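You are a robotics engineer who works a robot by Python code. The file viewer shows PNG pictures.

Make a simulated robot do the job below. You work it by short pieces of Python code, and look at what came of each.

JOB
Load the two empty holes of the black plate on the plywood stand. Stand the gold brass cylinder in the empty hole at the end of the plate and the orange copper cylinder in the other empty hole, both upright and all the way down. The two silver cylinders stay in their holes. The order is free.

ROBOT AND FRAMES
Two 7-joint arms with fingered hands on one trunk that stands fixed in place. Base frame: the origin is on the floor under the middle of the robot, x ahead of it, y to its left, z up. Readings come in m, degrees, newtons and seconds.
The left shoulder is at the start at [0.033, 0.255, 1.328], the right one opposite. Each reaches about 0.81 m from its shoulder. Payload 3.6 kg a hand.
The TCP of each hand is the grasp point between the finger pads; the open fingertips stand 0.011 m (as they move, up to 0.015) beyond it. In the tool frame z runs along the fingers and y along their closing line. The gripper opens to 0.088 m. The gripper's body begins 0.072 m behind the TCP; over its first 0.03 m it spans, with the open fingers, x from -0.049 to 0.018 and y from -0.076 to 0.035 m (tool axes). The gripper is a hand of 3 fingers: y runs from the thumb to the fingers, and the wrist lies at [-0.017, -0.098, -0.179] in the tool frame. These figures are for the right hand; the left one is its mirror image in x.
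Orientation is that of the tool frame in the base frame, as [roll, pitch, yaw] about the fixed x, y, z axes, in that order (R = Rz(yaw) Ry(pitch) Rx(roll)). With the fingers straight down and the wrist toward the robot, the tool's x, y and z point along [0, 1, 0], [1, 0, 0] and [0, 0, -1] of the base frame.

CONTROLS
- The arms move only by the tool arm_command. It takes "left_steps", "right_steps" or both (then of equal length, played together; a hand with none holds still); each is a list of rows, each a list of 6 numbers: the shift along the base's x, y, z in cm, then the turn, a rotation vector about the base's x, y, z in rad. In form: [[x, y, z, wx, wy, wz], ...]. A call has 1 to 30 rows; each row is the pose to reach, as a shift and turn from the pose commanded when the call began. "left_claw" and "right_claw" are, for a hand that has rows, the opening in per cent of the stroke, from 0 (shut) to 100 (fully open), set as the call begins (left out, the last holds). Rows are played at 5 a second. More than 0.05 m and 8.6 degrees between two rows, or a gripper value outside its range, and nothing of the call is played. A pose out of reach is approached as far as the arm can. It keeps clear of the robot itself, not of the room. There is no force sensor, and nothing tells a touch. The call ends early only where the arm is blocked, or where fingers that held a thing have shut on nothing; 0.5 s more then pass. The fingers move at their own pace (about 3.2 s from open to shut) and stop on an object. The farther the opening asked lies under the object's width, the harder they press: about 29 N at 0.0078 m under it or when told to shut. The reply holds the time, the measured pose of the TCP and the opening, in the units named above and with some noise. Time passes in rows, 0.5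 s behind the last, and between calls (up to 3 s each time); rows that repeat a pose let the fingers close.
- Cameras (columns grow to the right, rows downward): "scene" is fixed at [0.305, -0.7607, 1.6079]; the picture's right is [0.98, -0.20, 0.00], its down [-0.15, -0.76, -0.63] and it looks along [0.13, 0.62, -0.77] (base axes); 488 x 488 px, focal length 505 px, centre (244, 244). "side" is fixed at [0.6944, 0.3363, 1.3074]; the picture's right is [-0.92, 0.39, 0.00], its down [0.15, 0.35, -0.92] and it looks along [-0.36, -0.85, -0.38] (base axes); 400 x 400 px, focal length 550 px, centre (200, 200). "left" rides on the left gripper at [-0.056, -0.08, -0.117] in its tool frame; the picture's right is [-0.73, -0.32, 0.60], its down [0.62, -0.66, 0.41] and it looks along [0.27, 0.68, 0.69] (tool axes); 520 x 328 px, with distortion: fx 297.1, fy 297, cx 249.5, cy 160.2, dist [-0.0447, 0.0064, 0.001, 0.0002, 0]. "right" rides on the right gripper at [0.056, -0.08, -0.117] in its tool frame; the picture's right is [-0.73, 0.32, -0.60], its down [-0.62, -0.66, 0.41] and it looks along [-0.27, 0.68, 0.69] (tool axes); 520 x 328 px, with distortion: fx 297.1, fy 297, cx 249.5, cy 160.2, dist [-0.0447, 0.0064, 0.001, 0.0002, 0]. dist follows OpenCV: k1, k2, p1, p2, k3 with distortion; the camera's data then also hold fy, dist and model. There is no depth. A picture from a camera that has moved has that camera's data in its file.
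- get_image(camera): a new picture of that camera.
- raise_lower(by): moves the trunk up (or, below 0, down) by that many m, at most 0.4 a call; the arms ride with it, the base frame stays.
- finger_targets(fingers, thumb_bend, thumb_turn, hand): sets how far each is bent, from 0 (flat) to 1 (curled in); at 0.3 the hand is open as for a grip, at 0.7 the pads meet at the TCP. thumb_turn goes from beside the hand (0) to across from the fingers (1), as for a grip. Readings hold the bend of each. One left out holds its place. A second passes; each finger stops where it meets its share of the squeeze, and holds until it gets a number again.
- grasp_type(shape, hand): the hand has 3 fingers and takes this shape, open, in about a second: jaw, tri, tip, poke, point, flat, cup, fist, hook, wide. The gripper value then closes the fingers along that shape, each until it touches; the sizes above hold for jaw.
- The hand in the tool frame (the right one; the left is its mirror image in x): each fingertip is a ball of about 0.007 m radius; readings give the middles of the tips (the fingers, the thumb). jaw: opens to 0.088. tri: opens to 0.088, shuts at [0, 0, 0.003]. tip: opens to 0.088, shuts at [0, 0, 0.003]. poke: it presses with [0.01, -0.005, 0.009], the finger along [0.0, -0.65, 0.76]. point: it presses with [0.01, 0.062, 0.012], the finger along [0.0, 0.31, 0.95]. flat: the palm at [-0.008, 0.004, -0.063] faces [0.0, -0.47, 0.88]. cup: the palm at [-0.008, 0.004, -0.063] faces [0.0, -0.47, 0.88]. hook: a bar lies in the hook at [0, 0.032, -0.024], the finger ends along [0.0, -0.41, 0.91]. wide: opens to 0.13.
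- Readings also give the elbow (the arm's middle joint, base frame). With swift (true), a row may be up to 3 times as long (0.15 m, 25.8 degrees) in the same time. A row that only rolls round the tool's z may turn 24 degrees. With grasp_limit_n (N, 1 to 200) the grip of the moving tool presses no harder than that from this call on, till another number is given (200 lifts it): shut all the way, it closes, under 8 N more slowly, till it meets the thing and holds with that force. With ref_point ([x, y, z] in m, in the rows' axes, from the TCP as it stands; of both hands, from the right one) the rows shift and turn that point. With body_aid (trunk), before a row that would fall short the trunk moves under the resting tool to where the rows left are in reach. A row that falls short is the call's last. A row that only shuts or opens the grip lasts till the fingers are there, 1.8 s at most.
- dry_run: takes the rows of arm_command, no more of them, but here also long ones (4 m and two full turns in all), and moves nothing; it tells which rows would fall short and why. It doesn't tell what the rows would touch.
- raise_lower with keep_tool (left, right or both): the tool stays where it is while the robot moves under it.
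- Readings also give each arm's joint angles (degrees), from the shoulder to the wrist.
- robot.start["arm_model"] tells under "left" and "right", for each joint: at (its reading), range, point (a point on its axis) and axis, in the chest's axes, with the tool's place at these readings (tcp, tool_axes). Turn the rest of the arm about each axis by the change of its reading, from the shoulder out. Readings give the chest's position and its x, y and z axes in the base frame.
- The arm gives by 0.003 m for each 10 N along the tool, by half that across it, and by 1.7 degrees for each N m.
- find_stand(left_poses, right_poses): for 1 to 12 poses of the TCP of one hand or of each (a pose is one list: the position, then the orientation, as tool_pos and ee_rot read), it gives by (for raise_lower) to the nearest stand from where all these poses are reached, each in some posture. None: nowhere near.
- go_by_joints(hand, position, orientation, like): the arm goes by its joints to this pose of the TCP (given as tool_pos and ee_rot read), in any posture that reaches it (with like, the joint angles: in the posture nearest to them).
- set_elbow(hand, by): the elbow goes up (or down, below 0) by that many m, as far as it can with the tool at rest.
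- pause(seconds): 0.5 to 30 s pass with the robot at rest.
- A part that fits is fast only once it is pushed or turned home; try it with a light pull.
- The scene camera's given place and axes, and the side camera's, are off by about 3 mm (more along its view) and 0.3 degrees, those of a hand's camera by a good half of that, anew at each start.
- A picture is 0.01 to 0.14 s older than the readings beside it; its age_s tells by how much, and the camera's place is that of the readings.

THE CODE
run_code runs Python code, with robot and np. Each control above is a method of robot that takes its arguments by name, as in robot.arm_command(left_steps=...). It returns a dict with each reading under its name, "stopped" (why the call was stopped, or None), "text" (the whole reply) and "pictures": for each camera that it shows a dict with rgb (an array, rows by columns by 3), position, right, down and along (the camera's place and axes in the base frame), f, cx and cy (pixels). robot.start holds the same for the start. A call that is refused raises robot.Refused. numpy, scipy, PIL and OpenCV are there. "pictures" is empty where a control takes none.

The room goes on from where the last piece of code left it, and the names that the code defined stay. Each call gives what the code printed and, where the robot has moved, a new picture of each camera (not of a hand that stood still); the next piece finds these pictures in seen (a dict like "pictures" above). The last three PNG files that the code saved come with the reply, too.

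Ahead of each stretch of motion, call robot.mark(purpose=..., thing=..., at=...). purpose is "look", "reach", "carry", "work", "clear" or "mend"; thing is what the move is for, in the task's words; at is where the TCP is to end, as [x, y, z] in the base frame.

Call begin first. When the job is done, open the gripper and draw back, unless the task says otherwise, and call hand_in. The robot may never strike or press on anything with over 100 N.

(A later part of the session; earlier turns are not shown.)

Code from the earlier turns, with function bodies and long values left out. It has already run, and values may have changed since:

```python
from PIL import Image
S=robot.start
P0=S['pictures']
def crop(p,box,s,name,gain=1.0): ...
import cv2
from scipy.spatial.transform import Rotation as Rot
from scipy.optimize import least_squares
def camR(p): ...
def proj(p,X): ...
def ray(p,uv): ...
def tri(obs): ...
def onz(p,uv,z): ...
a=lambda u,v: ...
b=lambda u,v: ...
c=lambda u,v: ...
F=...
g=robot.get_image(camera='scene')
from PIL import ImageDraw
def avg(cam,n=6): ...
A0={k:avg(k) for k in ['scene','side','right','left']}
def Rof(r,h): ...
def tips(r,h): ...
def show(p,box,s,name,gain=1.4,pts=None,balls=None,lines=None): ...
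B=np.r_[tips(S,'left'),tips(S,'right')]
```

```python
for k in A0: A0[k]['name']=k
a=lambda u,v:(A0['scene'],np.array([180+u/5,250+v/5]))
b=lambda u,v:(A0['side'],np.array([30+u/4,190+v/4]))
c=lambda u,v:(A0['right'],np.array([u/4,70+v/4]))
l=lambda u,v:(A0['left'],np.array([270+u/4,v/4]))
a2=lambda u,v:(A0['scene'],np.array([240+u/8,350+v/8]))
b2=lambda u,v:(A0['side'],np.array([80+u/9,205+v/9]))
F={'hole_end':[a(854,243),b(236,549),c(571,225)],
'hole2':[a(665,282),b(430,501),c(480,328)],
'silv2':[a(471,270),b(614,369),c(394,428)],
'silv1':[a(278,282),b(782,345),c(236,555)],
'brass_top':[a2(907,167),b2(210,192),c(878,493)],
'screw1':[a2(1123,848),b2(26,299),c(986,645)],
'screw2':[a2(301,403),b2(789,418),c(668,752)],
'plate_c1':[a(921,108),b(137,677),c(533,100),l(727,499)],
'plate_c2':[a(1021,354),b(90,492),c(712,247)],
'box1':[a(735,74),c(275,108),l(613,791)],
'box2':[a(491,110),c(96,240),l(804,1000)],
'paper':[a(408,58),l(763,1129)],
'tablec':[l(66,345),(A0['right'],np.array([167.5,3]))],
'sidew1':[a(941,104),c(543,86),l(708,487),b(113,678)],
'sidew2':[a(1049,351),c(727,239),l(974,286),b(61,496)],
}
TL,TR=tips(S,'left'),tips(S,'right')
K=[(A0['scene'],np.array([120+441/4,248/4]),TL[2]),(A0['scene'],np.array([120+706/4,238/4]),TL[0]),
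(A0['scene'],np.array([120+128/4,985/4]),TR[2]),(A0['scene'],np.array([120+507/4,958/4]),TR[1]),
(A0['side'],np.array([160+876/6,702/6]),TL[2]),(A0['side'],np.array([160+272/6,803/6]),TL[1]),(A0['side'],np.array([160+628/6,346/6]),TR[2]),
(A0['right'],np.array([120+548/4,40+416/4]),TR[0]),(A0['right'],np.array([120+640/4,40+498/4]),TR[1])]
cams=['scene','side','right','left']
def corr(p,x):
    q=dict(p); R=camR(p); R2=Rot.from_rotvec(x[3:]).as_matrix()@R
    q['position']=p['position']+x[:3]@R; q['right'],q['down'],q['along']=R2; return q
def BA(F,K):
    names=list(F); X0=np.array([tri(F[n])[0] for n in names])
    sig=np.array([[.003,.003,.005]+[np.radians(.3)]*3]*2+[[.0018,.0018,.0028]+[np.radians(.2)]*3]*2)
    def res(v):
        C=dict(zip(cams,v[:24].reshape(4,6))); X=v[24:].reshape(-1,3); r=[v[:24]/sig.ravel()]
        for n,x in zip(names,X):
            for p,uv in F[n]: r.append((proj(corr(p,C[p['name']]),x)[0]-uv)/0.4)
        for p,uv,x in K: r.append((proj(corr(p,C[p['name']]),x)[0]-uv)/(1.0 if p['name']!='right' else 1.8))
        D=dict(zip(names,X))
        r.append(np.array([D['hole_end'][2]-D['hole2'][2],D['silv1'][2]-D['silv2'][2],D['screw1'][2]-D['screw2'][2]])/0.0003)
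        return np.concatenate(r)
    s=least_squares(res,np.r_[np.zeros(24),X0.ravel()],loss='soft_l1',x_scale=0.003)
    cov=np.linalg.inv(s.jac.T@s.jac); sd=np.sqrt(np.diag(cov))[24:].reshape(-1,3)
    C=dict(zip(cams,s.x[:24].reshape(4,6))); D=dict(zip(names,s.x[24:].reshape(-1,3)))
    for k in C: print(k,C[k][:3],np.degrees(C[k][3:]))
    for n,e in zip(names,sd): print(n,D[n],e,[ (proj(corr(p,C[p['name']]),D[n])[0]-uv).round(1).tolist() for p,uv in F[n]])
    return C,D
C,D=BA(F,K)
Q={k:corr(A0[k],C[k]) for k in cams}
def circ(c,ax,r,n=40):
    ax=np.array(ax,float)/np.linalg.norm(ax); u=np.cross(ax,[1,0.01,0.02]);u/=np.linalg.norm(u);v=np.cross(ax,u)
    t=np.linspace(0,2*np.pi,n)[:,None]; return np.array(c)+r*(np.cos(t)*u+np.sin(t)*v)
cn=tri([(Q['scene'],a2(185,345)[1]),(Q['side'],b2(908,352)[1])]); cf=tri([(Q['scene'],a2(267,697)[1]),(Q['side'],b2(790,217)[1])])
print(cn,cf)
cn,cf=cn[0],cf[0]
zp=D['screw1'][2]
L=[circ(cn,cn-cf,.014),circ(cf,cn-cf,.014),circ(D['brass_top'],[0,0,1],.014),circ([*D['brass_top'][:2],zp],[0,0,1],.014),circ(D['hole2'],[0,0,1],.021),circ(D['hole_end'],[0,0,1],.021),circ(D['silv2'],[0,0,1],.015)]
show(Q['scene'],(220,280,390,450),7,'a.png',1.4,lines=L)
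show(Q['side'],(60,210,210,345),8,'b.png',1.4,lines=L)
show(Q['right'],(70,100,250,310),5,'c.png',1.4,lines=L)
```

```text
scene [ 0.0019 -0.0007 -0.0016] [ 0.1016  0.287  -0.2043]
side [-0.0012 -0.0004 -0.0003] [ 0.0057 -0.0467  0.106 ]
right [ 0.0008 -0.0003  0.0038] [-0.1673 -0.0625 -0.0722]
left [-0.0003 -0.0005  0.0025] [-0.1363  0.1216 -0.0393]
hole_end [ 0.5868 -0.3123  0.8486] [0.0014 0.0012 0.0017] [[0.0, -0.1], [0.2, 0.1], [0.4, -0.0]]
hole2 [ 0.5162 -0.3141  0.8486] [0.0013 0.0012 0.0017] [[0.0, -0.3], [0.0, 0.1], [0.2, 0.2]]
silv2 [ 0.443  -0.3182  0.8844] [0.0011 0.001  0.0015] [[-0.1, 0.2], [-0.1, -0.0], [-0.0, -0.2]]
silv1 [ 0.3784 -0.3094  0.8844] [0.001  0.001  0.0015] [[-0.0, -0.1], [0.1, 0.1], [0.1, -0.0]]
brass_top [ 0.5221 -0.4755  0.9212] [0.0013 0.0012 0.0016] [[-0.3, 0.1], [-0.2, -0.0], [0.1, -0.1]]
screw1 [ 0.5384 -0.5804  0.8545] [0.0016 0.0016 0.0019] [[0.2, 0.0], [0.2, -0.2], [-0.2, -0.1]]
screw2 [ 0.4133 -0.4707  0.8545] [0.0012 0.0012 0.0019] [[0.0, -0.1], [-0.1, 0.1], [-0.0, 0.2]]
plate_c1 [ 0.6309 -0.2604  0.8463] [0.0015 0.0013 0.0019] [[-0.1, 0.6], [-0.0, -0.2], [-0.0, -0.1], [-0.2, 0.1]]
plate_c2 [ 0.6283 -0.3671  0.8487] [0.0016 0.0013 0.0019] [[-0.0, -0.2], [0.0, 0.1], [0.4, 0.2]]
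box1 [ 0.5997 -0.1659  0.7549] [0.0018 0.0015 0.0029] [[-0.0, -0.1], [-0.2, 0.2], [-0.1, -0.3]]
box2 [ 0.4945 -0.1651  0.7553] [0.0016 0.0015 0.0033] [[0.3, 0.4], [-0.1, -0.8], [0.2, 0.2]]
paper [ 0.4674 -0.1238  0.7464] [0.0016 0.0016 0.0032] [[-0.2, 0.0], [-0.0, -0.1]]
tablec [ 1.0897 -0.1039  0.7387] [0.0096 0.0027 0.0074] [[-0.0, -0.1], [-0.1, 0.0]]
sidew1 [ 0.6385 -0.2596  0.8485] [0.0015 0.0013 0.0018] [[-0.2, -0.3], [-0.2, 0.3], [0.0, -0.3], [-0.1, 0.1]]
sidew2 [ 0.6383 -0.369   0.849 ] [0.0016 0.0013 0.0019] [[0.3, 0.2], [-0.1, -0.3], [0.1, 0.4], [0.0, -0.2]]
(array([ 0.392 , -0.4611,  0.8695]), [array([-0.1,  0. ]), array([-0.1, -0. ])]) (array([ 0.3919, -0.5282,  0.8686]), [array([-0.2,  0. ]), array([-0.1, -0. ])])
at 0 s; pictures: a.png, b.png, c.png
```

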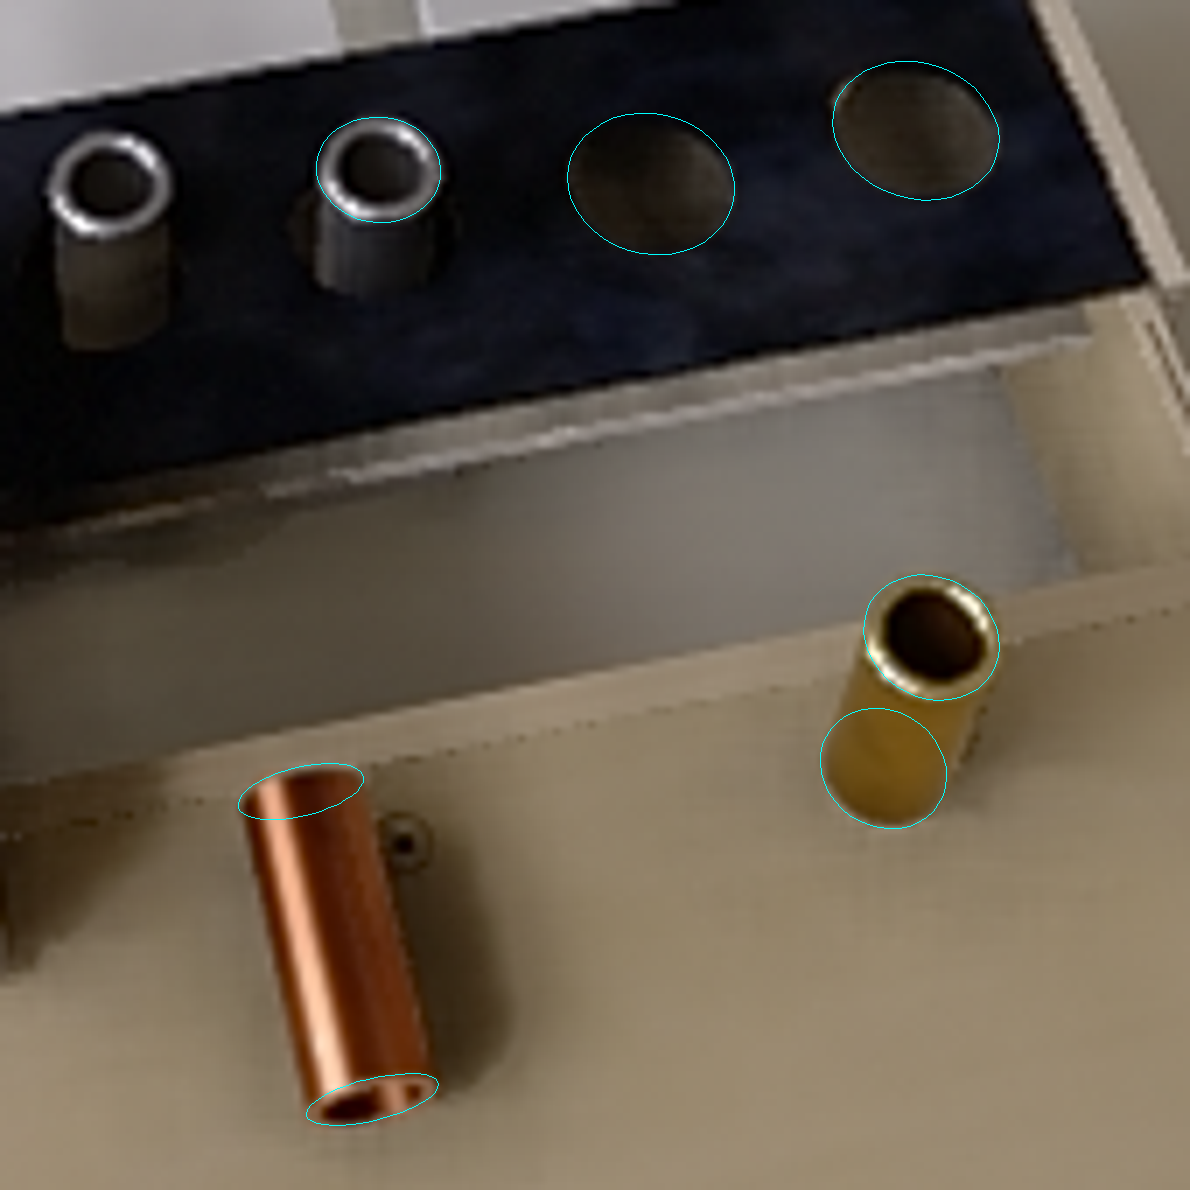

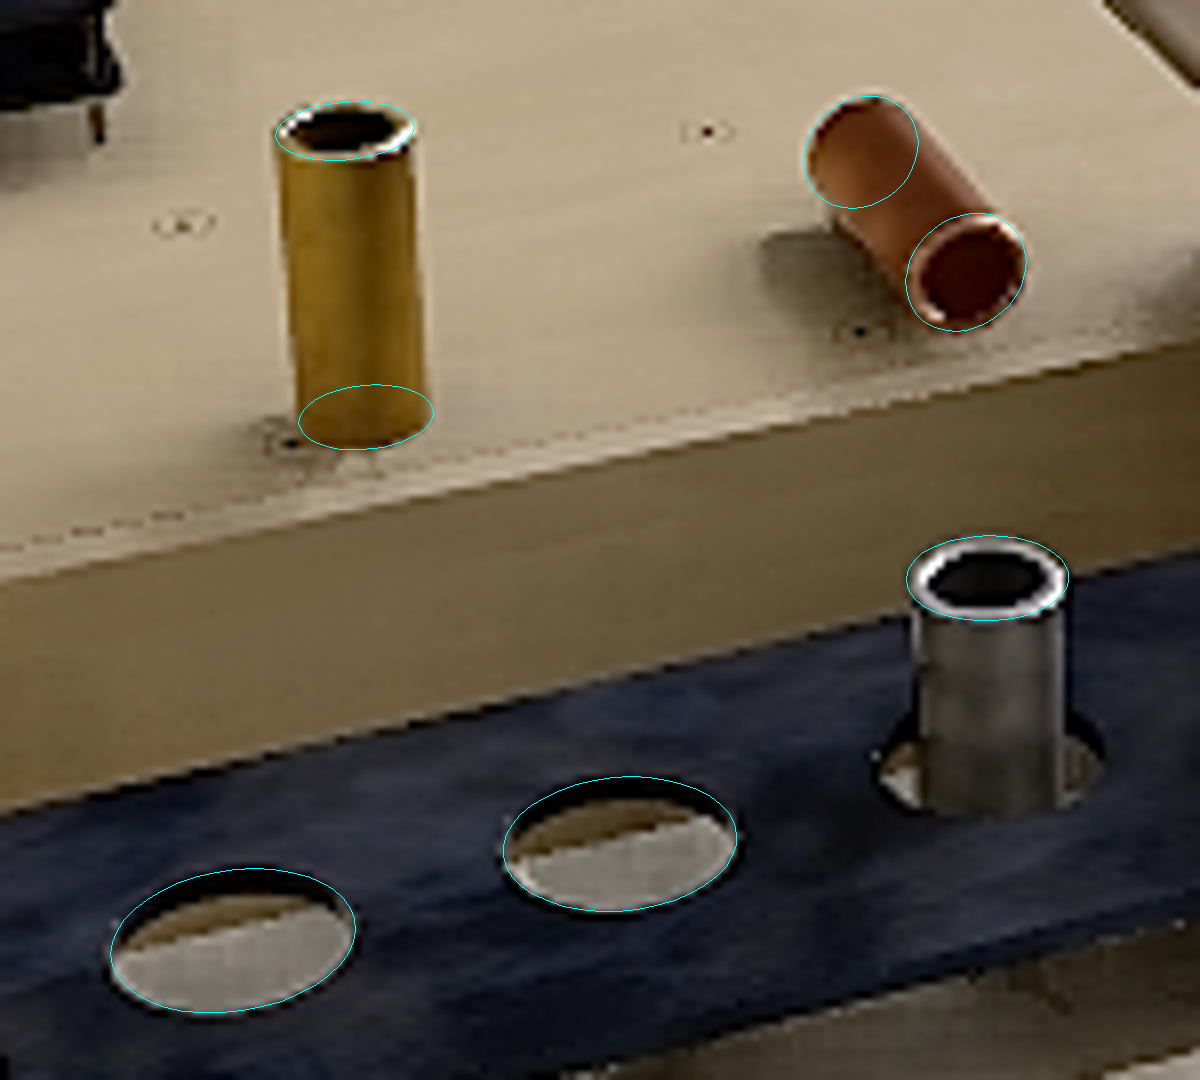

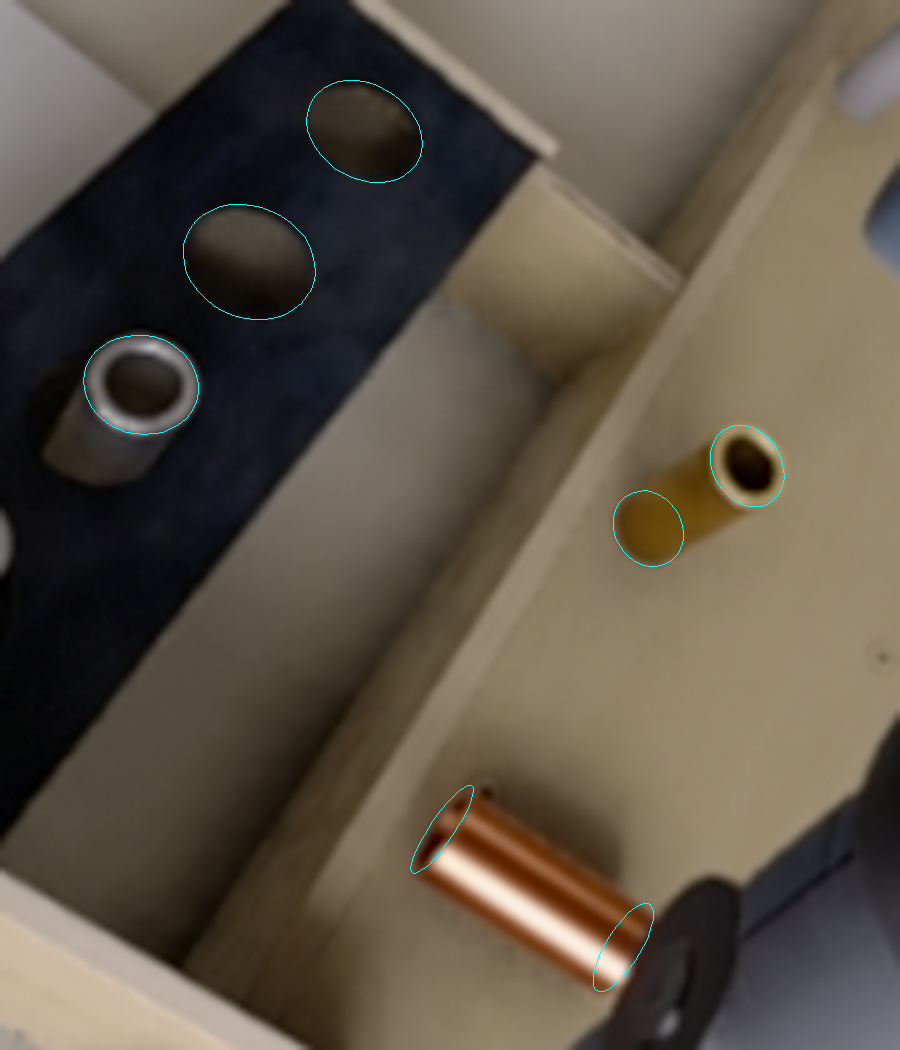

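```python
def ony(p,uv,y):
    d=ray(p,uv); return p['position']+d*(y-p['position'][1])/d[1]
print('shelf',ony(Q['side'],b(148,757)[1],-0.2598),ony(Q['side'],b(975,539)[1],-0.267))
R0=np.array([[0,1,0],[1,0,0],[0,0,-1.]]).T
Rx=lambda d:Rot.from_euler('x',d,degrees=True).as_matrix()
Ry=lambda d:Rot.from_euler('y',d,degrees=True).as_matrix()
Rz=lambda d:Rot.from_euler('z',d,degrees=True).as_matrix()
cur_p=np.array(S['right_tool_pos']); cur_R=Rof(S,'right')
def rows(poses):
    return [list(map(float,np.r_[(p-cur_p)*100,Rot.from_matrix(R@cur_R.T).as_rotvec()])) for p,R in poses]
t=18
Rg=Rx(t)@R0; print(Rg[:,2])
Rp=Rx(-90)@Rg; print(Rp[:,2])
g=np.array([0.392,-0.514,0.8685])-0.006*Rg[:,2]
pl=np.array([0.5162,-0.3141,0.8705])-0.006*Rp[:,2]
up=np.array([0,0,1.])
plan=[(g+0.06*up,Rg),(g,Rg),(g+0.08*up,Rg),(pl+0.09*up,Rp),(pl,Rp),(pl+np.array([0,.03,.06]),Rp),(np.array([.521,-.4755,.97]),R0),(np.array([.521,-.4755,.91]),R0),(np.array([.521,-.4755,.98]),R0),(np.array([.586,-.312,.96]),R0),(np.array([.586,-.312,.873]),R0)]
print(robot.dry_run(right_steps=rows(plan))['text'])
M=S['arm_model']['right']
def fk(q,st=S):
    pts=np.array(M['point']);ax=np.array(M['axis']);tcp=np.array(M['tcp']);T=np.array(M['tool_axes']).T
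    for i in range(7):
        R=Rot.from_rotvec(ax[i]/np.linalg.norm(ax[i])*np.radians(q[i]-M['at'][i])).as_matrix();o=pts[i].copy()
        pts[i+1:]=(pts[i+1:]-o)@R.T+o;ax[i+1:]=ax[i+1:]@R.T;tcp=R@(tcp-o)+o;T=R@T
    Cx=np.array(st['chest axes']).T;cp=np.array(st['chest position'])
    return Cx@tcp+cp,Cx@T,pts@Cx.T+cp
lo,hi=np.array(M['range']).T
def ik(p,R,q0):
    def r(q):
        a_,b_,_=fk(q); return np.r_[(a_-p)*1000,Rot.from_matrix(b_@R.T).as_rotvec()*300,(q-q0)*0.03]
    s=least_squares(r,np.clip(q0,lo+1,hi-1),bounds=(lo,hi)); return s.x,np.abs(s.fun[:6]).max()
q=np.array(M['at'])
for p,R in plan:
    q,e=ik(p,R,q); print(q.round(0),round(e,2),fk(q)[2][3],fk(q)[2][5])
```

```text
shelf [ 0.6304 -0.2598  0.8141] [ 0.3153 -0.267   0.8077]
[ 0.      0.309  -0.9511]
[ 0.     -0.9511 -0.309 ]
every row is in reach
right fingertips at the last pose, as now bent (base frame): [[0.635, -0.3, 0.871], [0.635, -0.32, 0.871], [0.533, -0.31, 0.873]]
[-11.  75. -14.  85. 109. -29. -19.] 0.06 [ 0.0417 -0.5543  1.2369] [ 0.2942 -0.587   1.0993]
[ -3.  64. -18.  75. 106. -31. -27.] 0.01 [ 0.0482 -0.5312  1.1812] [ 0.2942 -0.587   1.0392]
[-13.  80. -14.  88. 113. -26. -19.] 0.02 [ 0.0443 -0.5609  1.263 ] [ 0.2942 -0.5871  1.1192]
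[  40.   22.  -66.   80.  -30. -100.   23.] 0.03 [ 0.2255 -0.3491  1.0991] [ 0.4184 -0.1434  1.0336]
[ 37.  14. -69.  57. -33. -89.  36.] 0.01 [ 0.2207 -0.3038  1.0814] [ 0.4184 -0.1434  0.9436]
[ 39.  16. -68.  71. -32. -98.  27.] 0.01 [ 0.2284 -0.314   1.0899] [ 0.4184 -0.1134  1.0036]
[ 21.  42.  -5.  82.  43. -64.  -2.] 0.02 [ 0.1369 -0.4627  1.1177] [ 0.4232 -0.4922  1.1489]
[ 20.  39.  -6.  74.  43. -55.  -7.] 0.0 [ 0.1377 -0.4466  1.1032] [ 0.4232 -0.4922  1.0889]
[ 22.  43.  -4.  83.  44. -65.  -2.] 0.0 [ 0.1375 -0.4654  1.1206] [ 0.4232 -0.4922  1.1589]
[ 33.  24. -17.  80.  22. -68.  12.] 0.01 [ 0.2055 -0.3721  1.0939] [ 0.4882 -0.3287  1.1389]
[ 31.  20. -19.  65.  21. -53.   9.] 0.01 [ 0.2014 -0.3535  1.0825] [ 0.4882 -0.3287  1.0519]
at 0 s; pictures: scene, side
```

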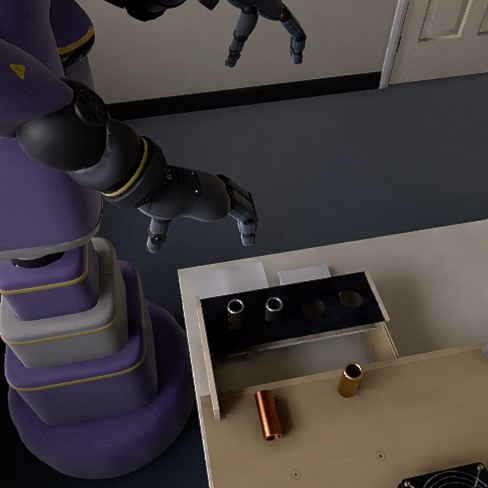

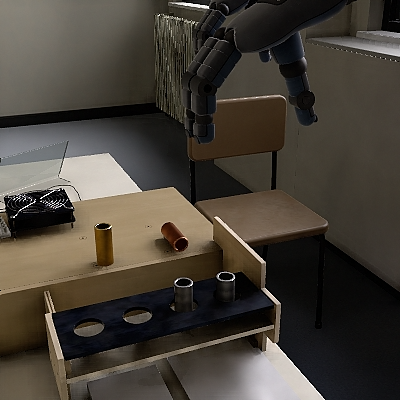

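```python
show(Q['side'],(50,300,170,400),10,'a.png',1.5)
show(Q['scene'],(300,300,400,360),12,'b.png',1.5)
show(Q['left'],(440,110,520,200),12,'c.png',1.8)
```

```text
at 0 s; pictures: a.png, b.png, c.png
```

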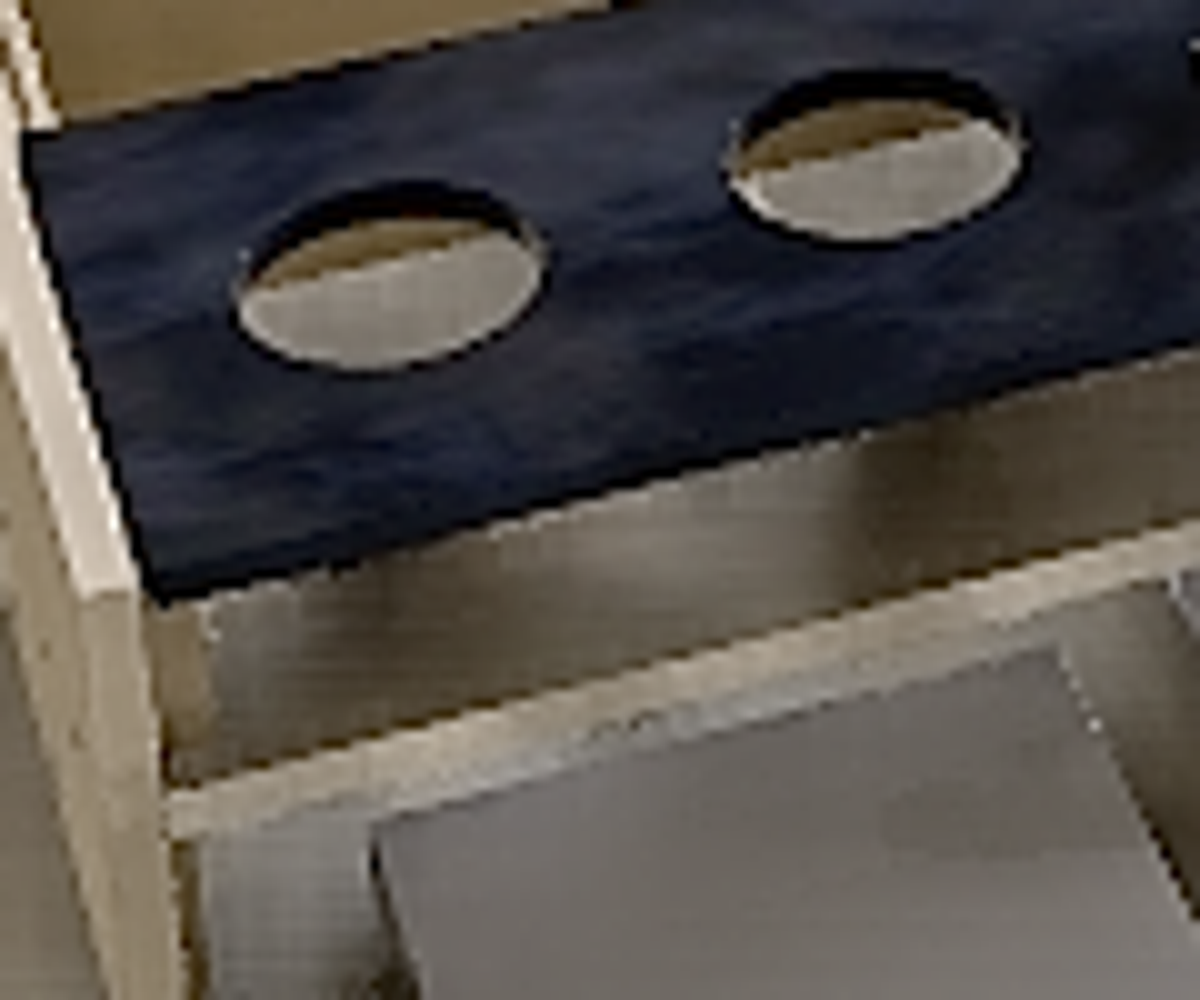

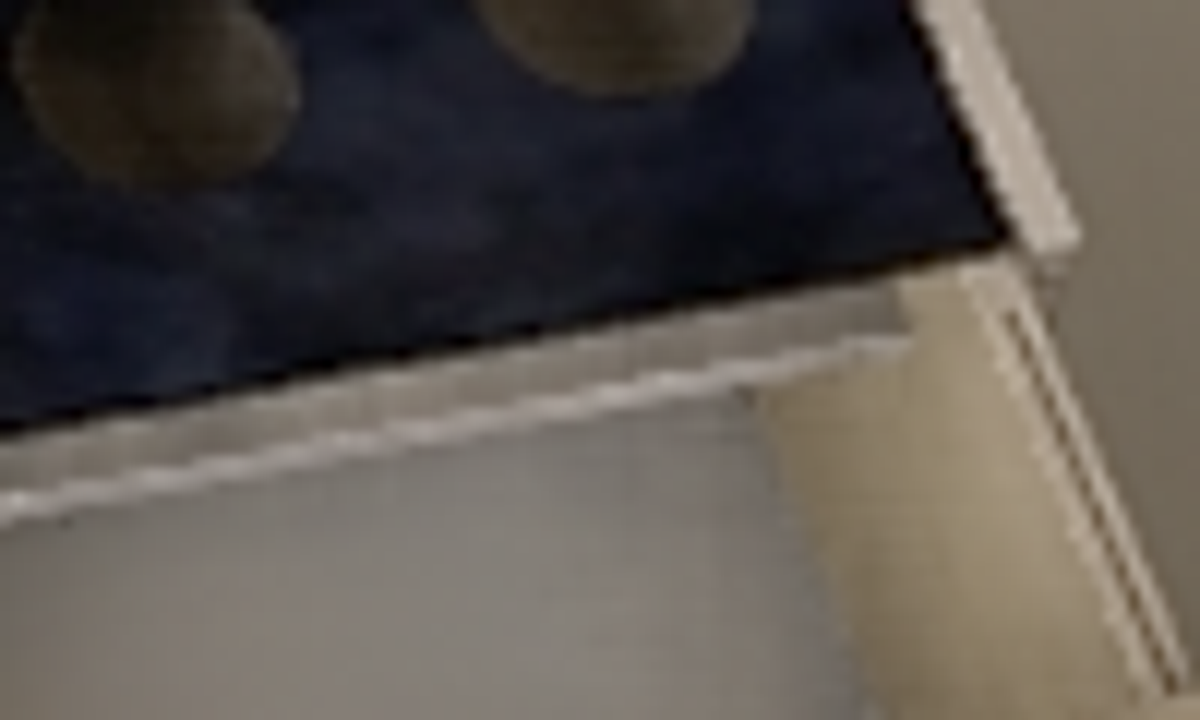

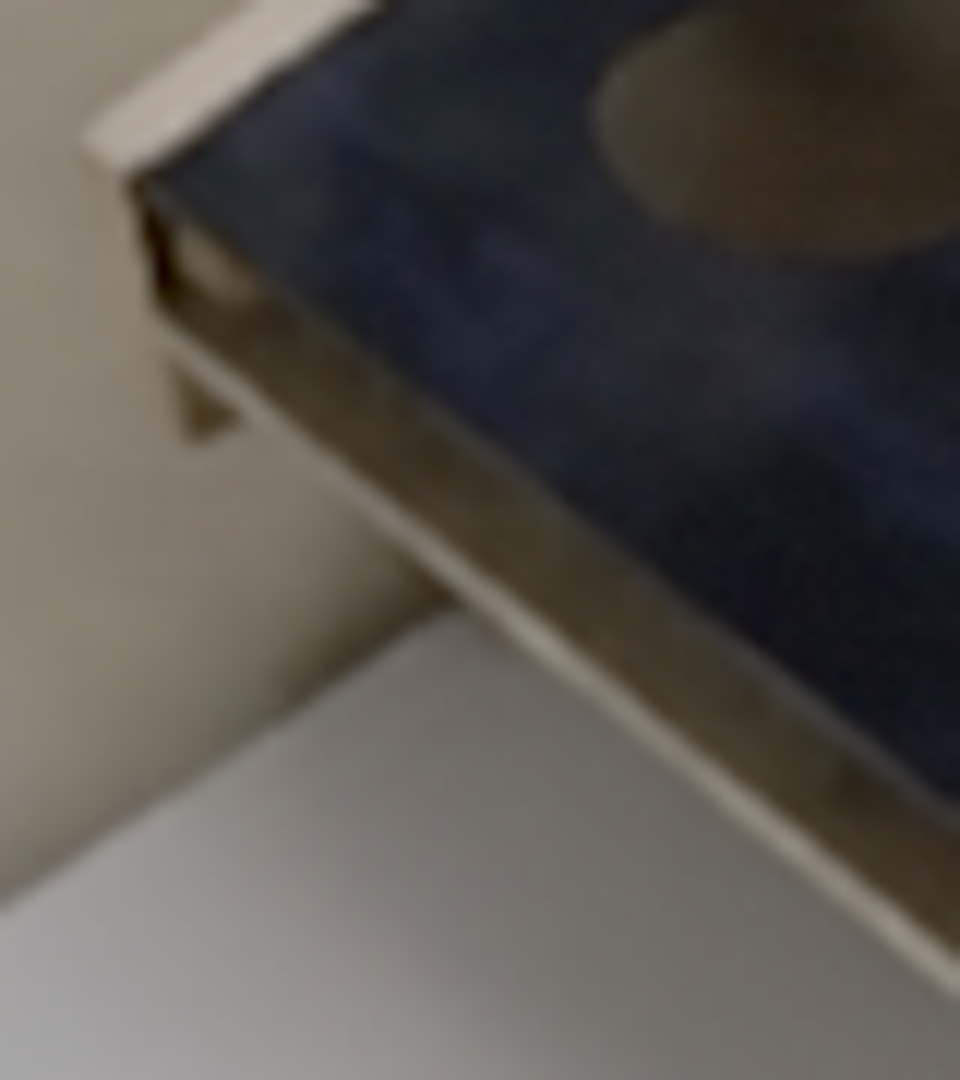

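```python
def plane(p,uv1,uv2):
    n=np.cross(ray(p,uv1),ray(p,uv2)); n/=np.linalg.norm(n); return n,n@p['position']
def atx(p1,p2,x): return np.linalg.solve(np.array([p1[0],p2[0],[1,0,0]]),[p1[1],p2[1],x])
sd=lambda u,v:np.array([50+u/10,300+v/10]); sc=lambda u,v:np.array([300+u/12,300+v/12]); lf=lambda u,v:np.array([440+u/12,110+v/12])
p1=plane(Q['side'],sd(245,293),sd(980,120)); p2=plane(Q['scene'],sc(0,496),sc(905,331))
print('back',atx(p1,p2,.52),atx(p1,p2,.59))
p1=plane(Q['side'],sd(170,794),sd(1190,520)); p2=plane(Q['left'],lf(175,325),lf(958,962))
print('front',atx(p1,p2,.55),atx(p1,p2,.62))
```

```text
back [ 0.52   -0.3609  0.8171] [ 0.59   -0.361   0.8169]
front [ 0.55   -0.2575  0.8162] [ 0.62   -0.2579  0.8155]
at 0 s; pictures: none, as the robot has not moved
```

```python
from scipy.spatial.transform import Slerp
from scipy.special import comb
def bez(P,s):
    n=len(P)-1; return sum(comb(n,i)*(1-s)**(n-i)*s**i*np.array(P[i]) for i in range(n+1))
def ease(u): u=np.clip(u,0,1); return u*u*(3-2*u)
def path(P,R1,n,r0=0,r1=1):
    P=[cur_p]+list(P); rv=Rot.from_matrix(R1@cur_R.T).as_rotvec()
    return [(bez(P,ease(i/n)),Rot.from_rotvec(rv*ease((i/n-r0)/(r1-r0))).as_matrix()@cur_R) for i in range(1,n+1)]
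def go(poses,claw=None,**kw):
    global cur_p,cur_R,last
    if claw is not None: kw['right_claw']=claw
    last=robot.arm_command(right_steps=rows(poses),**kw)
    cur_p,cur_R=poses[-1]
    print('stopped',last['stopped']); print('\n'.join(l for l in last['text'].split('\n') if not l.startswith('left')))
    print('err mm',(np.array(last['right_tool_pos'])-cur_p)*1000,np.degrees(Rot.from_matrix(Rof(last,'right')@cur_R.T).as_rotvec()))
    return last
def look(n=3): return {k:corr(avg(k,n),C[k]) for k in ['scene','side','right']}
def around(p,X,w,name,**kw):
    u,v=proj(p,X)[0].round().astype(int); return show(p,(u-w,v-w,u+w,v+w),max(2,500//w),name,**kw)
g=np.array([0.392,-0.5142,0.8685])-0.006*Rg[:,2]
pre=g+0.04*up
robot.mark(purpose='reach',thing='orange copper cylinder',at=g.round(4).tolist())
go(path([pre+0.1*up,pre],Rg,14),claw=58)
V=look(); B=tips(last,'right'); print(B)
around(V['scene'],pre,70,'a.png',balls=B,lines=L)
around(V['side'],pre,60,'b.png',balls=B,lines=L)
show(V['right'],(0,0,400,328),3,'c.png',balls=B,lines=L)
```

```text
stopped None
time_s: 4.6
right_tool_pos: [0.3908, -0.5149, 0.9146]
right_ee_rot: [179.9, -17.9, 90.2]
right_width: 0.0512
right_shape: jaw
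right_bend: [0.47, 0.46, 1.0]
right_fingertips: [[0.0099, 0.0331, 0.0032], [-0.0101, 0.0334, 0.003], [-0.0005, -0.0334, 0.0024]]
right_joint angles: [2.6, 79.5, -35.9, 84.4, 123.7, -20.7, -29.3]
right_elbow: [0.0612, -0.5594, 1.2522]
right joints allow a turn about the tool's z of: [0.0, -70.0]
trunk travel left (down, up): [-0.47, 0.288]
chest position: [0.0156, -0.0018, 1.327]
chest axes: [[0.9994, 0.0001, -0.0353], [0.0, 1.0, 0.0018], [0.0353, -0.0018, 0.9994]]
err mm [-1.2     1.1541  0.3937] [-0.0998 -0.0953  0.1692]
[[ 0.4239 -0.5044  0.9147]
 [ 0.4242 -0.5235  0.9087]
 [ 0.3574 -0.5147  0.9121]]
at 5 s; pictures: scene, right, side, a.png, b.png, c.png
```

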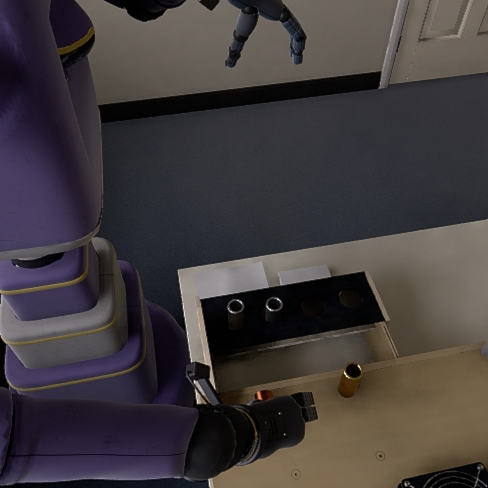

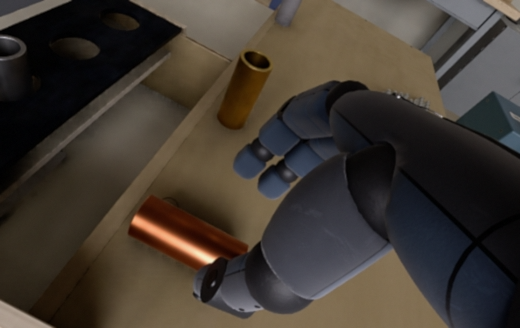

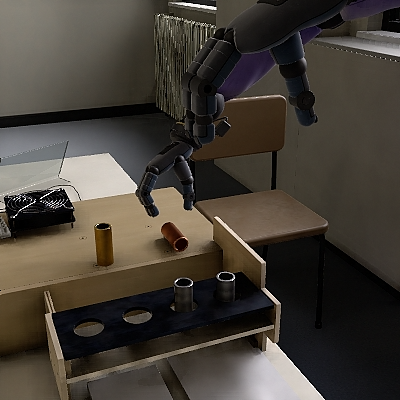

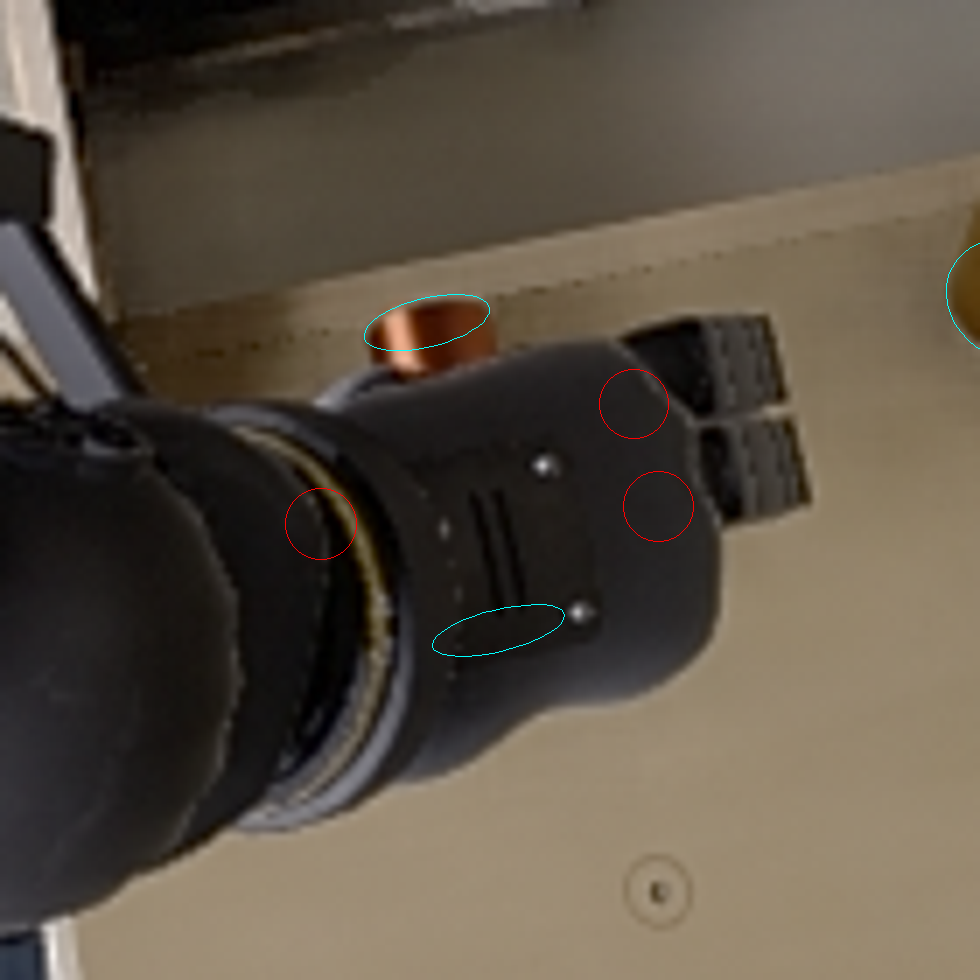

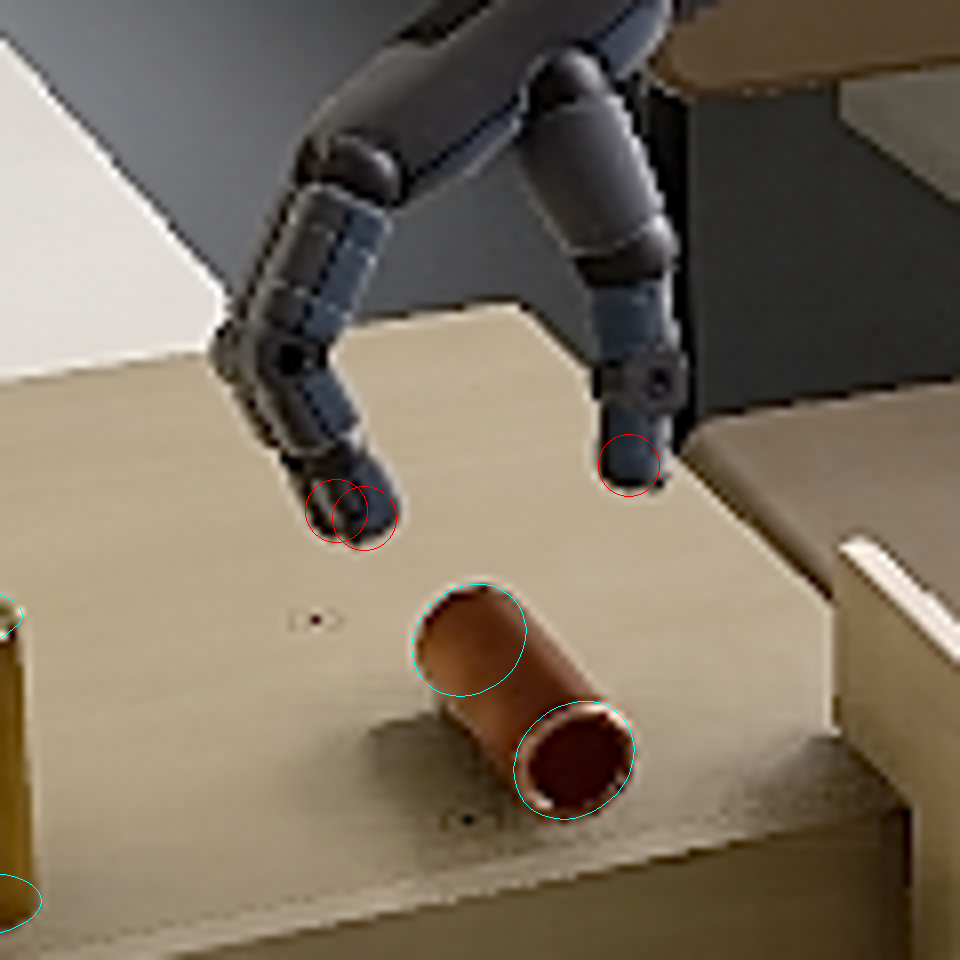

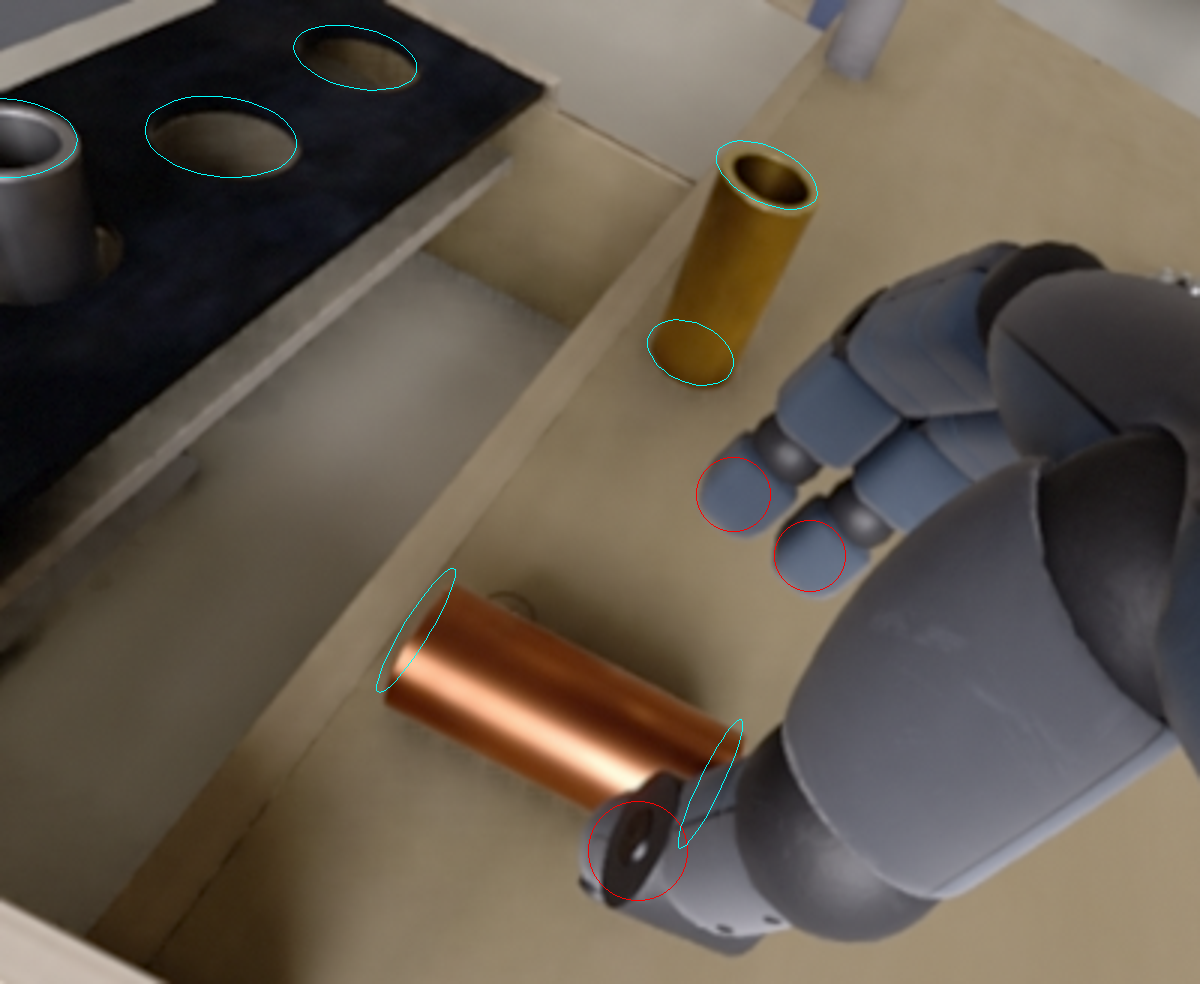

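```python
A1=avg('right',8);A1['name']='right'
show(A1,(110,170,270,290),7,'a.png',1.3)
show(A1,(30,0,290,140),5,'b.png',1.7)
print(A1['position'],np.array(last['right_tool_pos'])+Rof(last,'right')@[0.056,-0.08,-0.117])
print(Rof(S,'right').T@(A0['right']['position']-S['right_tool_pos']),Rof(last,'right').T@(A1['position']-last['right_tool_pos']))
```

```text
[ 0.3084 -0.4982  1.0433] [ 0.3105 -0.4978  1.043 ]
[ 0.0566 -0.0814 -0.1163] [ 0.0557 -0.0821 -0.1174]
at 5 s; pictures: a.png, b.png
```

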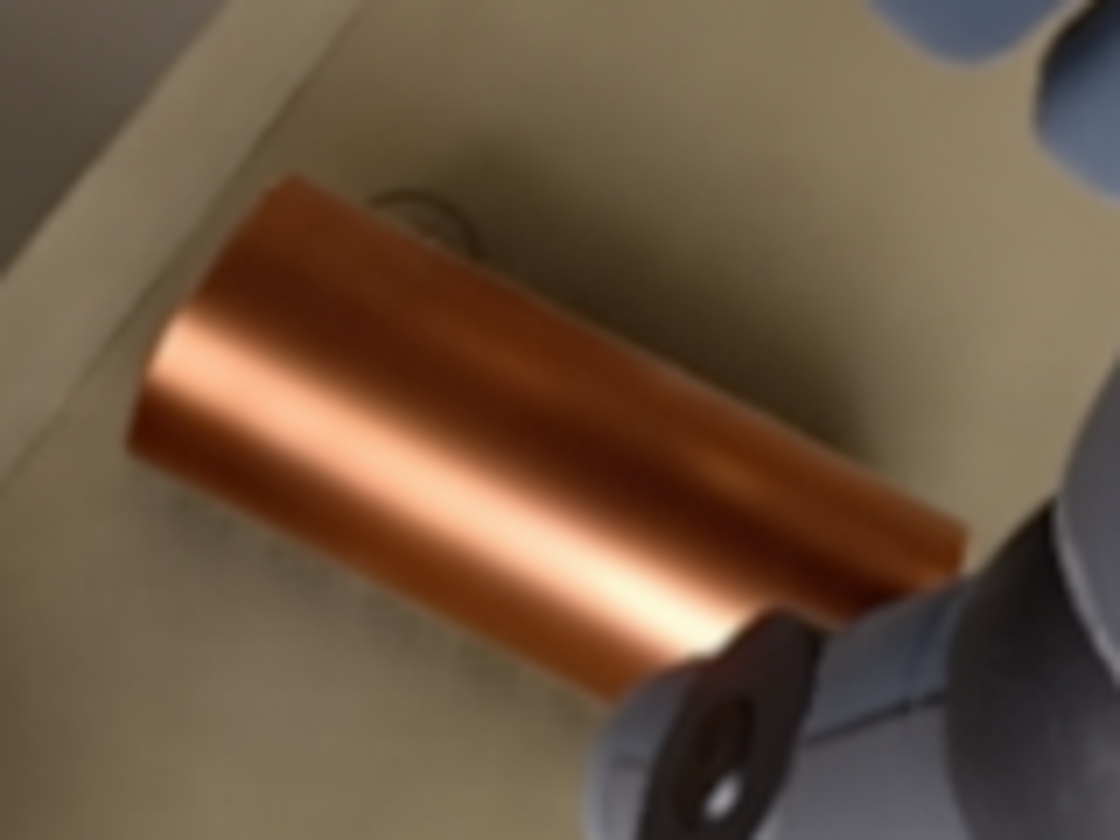

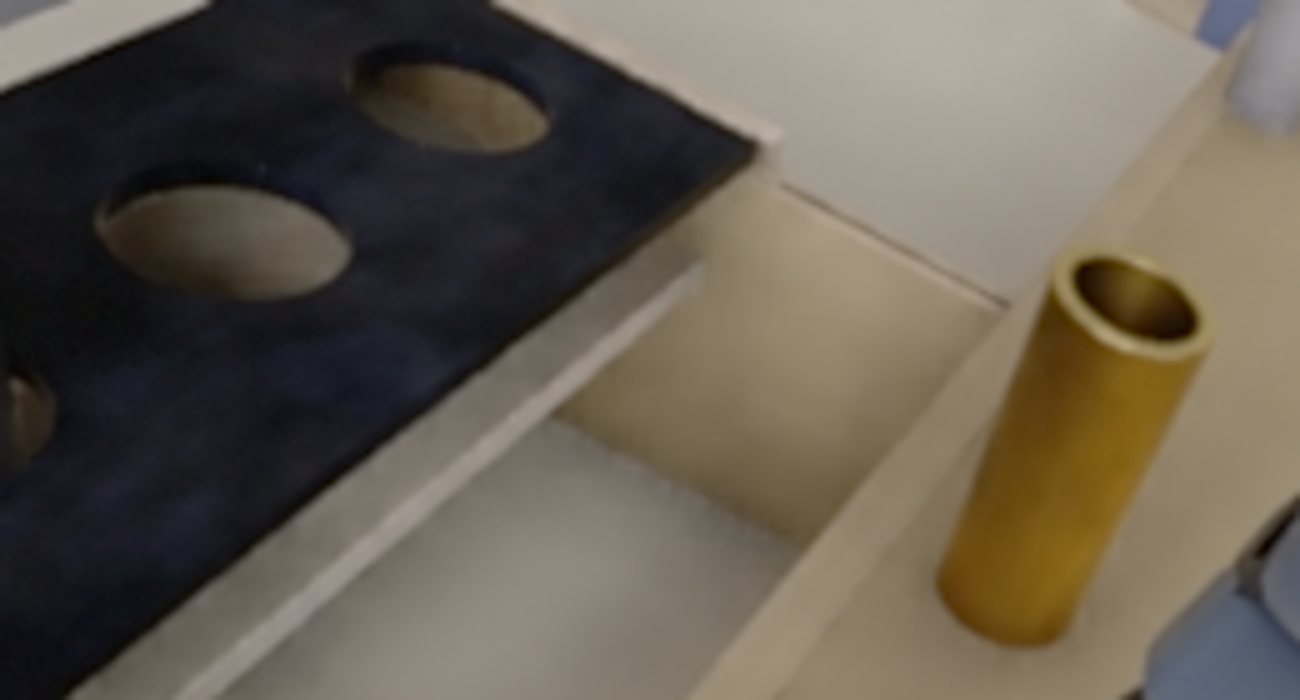

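```python
r1=lambda u,v:(A1,np.array([110+u/7,170+v/7])); r2=lambda u,v:(A1,np.array([30+u/5,v/5]))
F['hole2'].append(r2(224,230));F['hole_end'].append(r2(448,98));F['brass_top'].append(r2(1135,301));F['plate_c2'].append(r2(759,143));F['sidew2'].append(r2(783,133))
F['cu_near']=[a2(185,348),b2(908,352),r1(210,311),c(637,790)]
F['cu_far']=[a2(267,697),b2(790,217)]
K+= [(A1,np.array([738/3,497/3]),B[0]),(A1,np.array([813/3,558/3]),B[1]),(A0['side'],proj(V['side'],B[2])[0]+[0,-0.4],B[2])]
C,D=BA(F,K)
cn,cf=D['cu_near'],D['cu_far'];zp=D['screw1'][2]
L=[circ(cn,cn-cf,.014),circ(cf,cn-cf,.014),circ(D['brass_top'],[0,0,1],.014),circ([*D['brass_top'][:2],zp],[0,0,1],.014),circ(D['hole2'],[0,0,1],.021),circ(D['hole_end'],[0,0,1],.021),circ(D['silv2'],[0,0,1],.014)]
show(corr(A1,C['right']),(0,0,320,328),4,'c.png',balls=B,lines=L)
```

```text
scene [ 0.002  -0.001  -0.0036] [ 0.164   0.312  -0.2914]
side [-0.0014 -0.0006 -0.0011] [ 0.0514 -0.0673  0.137 ]
right [ 0.0004 -0.0011  0.0043] [ 0.0016 -0.0674 -0.0285]
left [ 0.0001 -0.0005  0.003 ] [-0.0831  0.0688 -0.0243]
hole_end [ 0.5868 -0.313   0.8473] [0.001  0.0008 0.0008] [[0.0, -0.0], [0.2, 0.1], [0.6, -0.0], [-0.1, -0.0]]
hole2 [ 0.5161 -0.3146  0.8474] [0.0009 0.0008 0.0008] [[0.1, -0.3], [-0.0, 0.1], [0.2, 0.3], [-0.1, 0.0]]
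silv2 [ 0.4428 -0.3185  0.8835] [0.0009 0.0007 0.0008] [[-0.1, 0.1], [-0.1, -0.1], [-0.0, -0.1]]
silv1 [ 0.3781 -0.3096  0.8835] [0.0008 0.0007 0.0009] [[0.1, -0.2], [0.1, 0.1], [0.1, 0.1]]
brass_top [ 0.5221 -0.4764  0.9198] [0.001  0.0006 0.0009] [[-0.3, 0.3], [-0.2, 0.2], [0.2, 0.1], [-0.1, -0.2]]
screw1 [ 0.5382 -0.5815  0.8531] [0.0012 0.0009 0.0011] [[0.2, -0.1], [0.2, -0.2], [-0.1, 0.0]]
screw2 [ 0.4129 -0.4713  0.8532] [0.0009 0.0008 0.0011] [[0.1, -0.2], [-0.1, 0.2], [-0.0, 0.4]]
plate_c1 [ 0.631  -0.2609  0.845 ] [0.0011 0.0009 0.0011] [[-0.2, 0.7], [-0.0, -0.1], [0.0, -0.2], [-0.2, 0.1]]
plate_c2 [ 0.6285 -0.3678  0.8478] [0.0011 0.0008 0.0009] [[0.0, -0.3], [-0.0, -0.1], [0.6, 0.1], [-0.2, 0.2]]
box1 [ 0.5996 -0.1664  0.7534] [0.0014 0.0011 0.0021] [[-0.1, -0.0], [-0.2, 0.2], [-0.1, -0.3]]
box2 [ 0.4942 -0.1655  0.7542] [0.0013 0.0011 0.0026] [[0.3, 0.4], [-0.1, -0.8], [0.2, 0.2]]
paper [ 0.467  -0.1242  0.7454] [0.0013 0.0012 0.0025] [[-0.2, 0.0], [-0.0, -0.1]]
tablec [ 1.0942 -0.1039  0.7331] [0.0086 0.0023 0.0061] [[-0.0, -0.0], [-0.0, 0.0]]
sidew1 [ 0.6386 -0.2601  0.8472] [0.0011 0.0009 0.0011] [[-0.2, -0.3], [-0.1, 0.2], [0.0, -0.3], [-0.1, 0.1]]
sidew2 [ 0.6384 -0.3695  0.8477] [0.0011 0.0008 0.0009] [[0.2, 0.1], [-0.0, -0.4], [0.1, 0.4], [0.1, -0.1], [0.1, 0.0]]
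cu_near [ 0.3906 -0.4625  0.8679] [0.0008 0.0006 0.0011] [[-0.5, 0.3], [0.3, -0.1], [0.2, -0.1], [-0.8, -0.6]]
cu_far [ 0.3914 -0.529   0.8673] [0.001  0.0009 0.0012] [[-0.1, -0.0], [-0.1, 0.0]]
at 5 s; pictures: c.png
```

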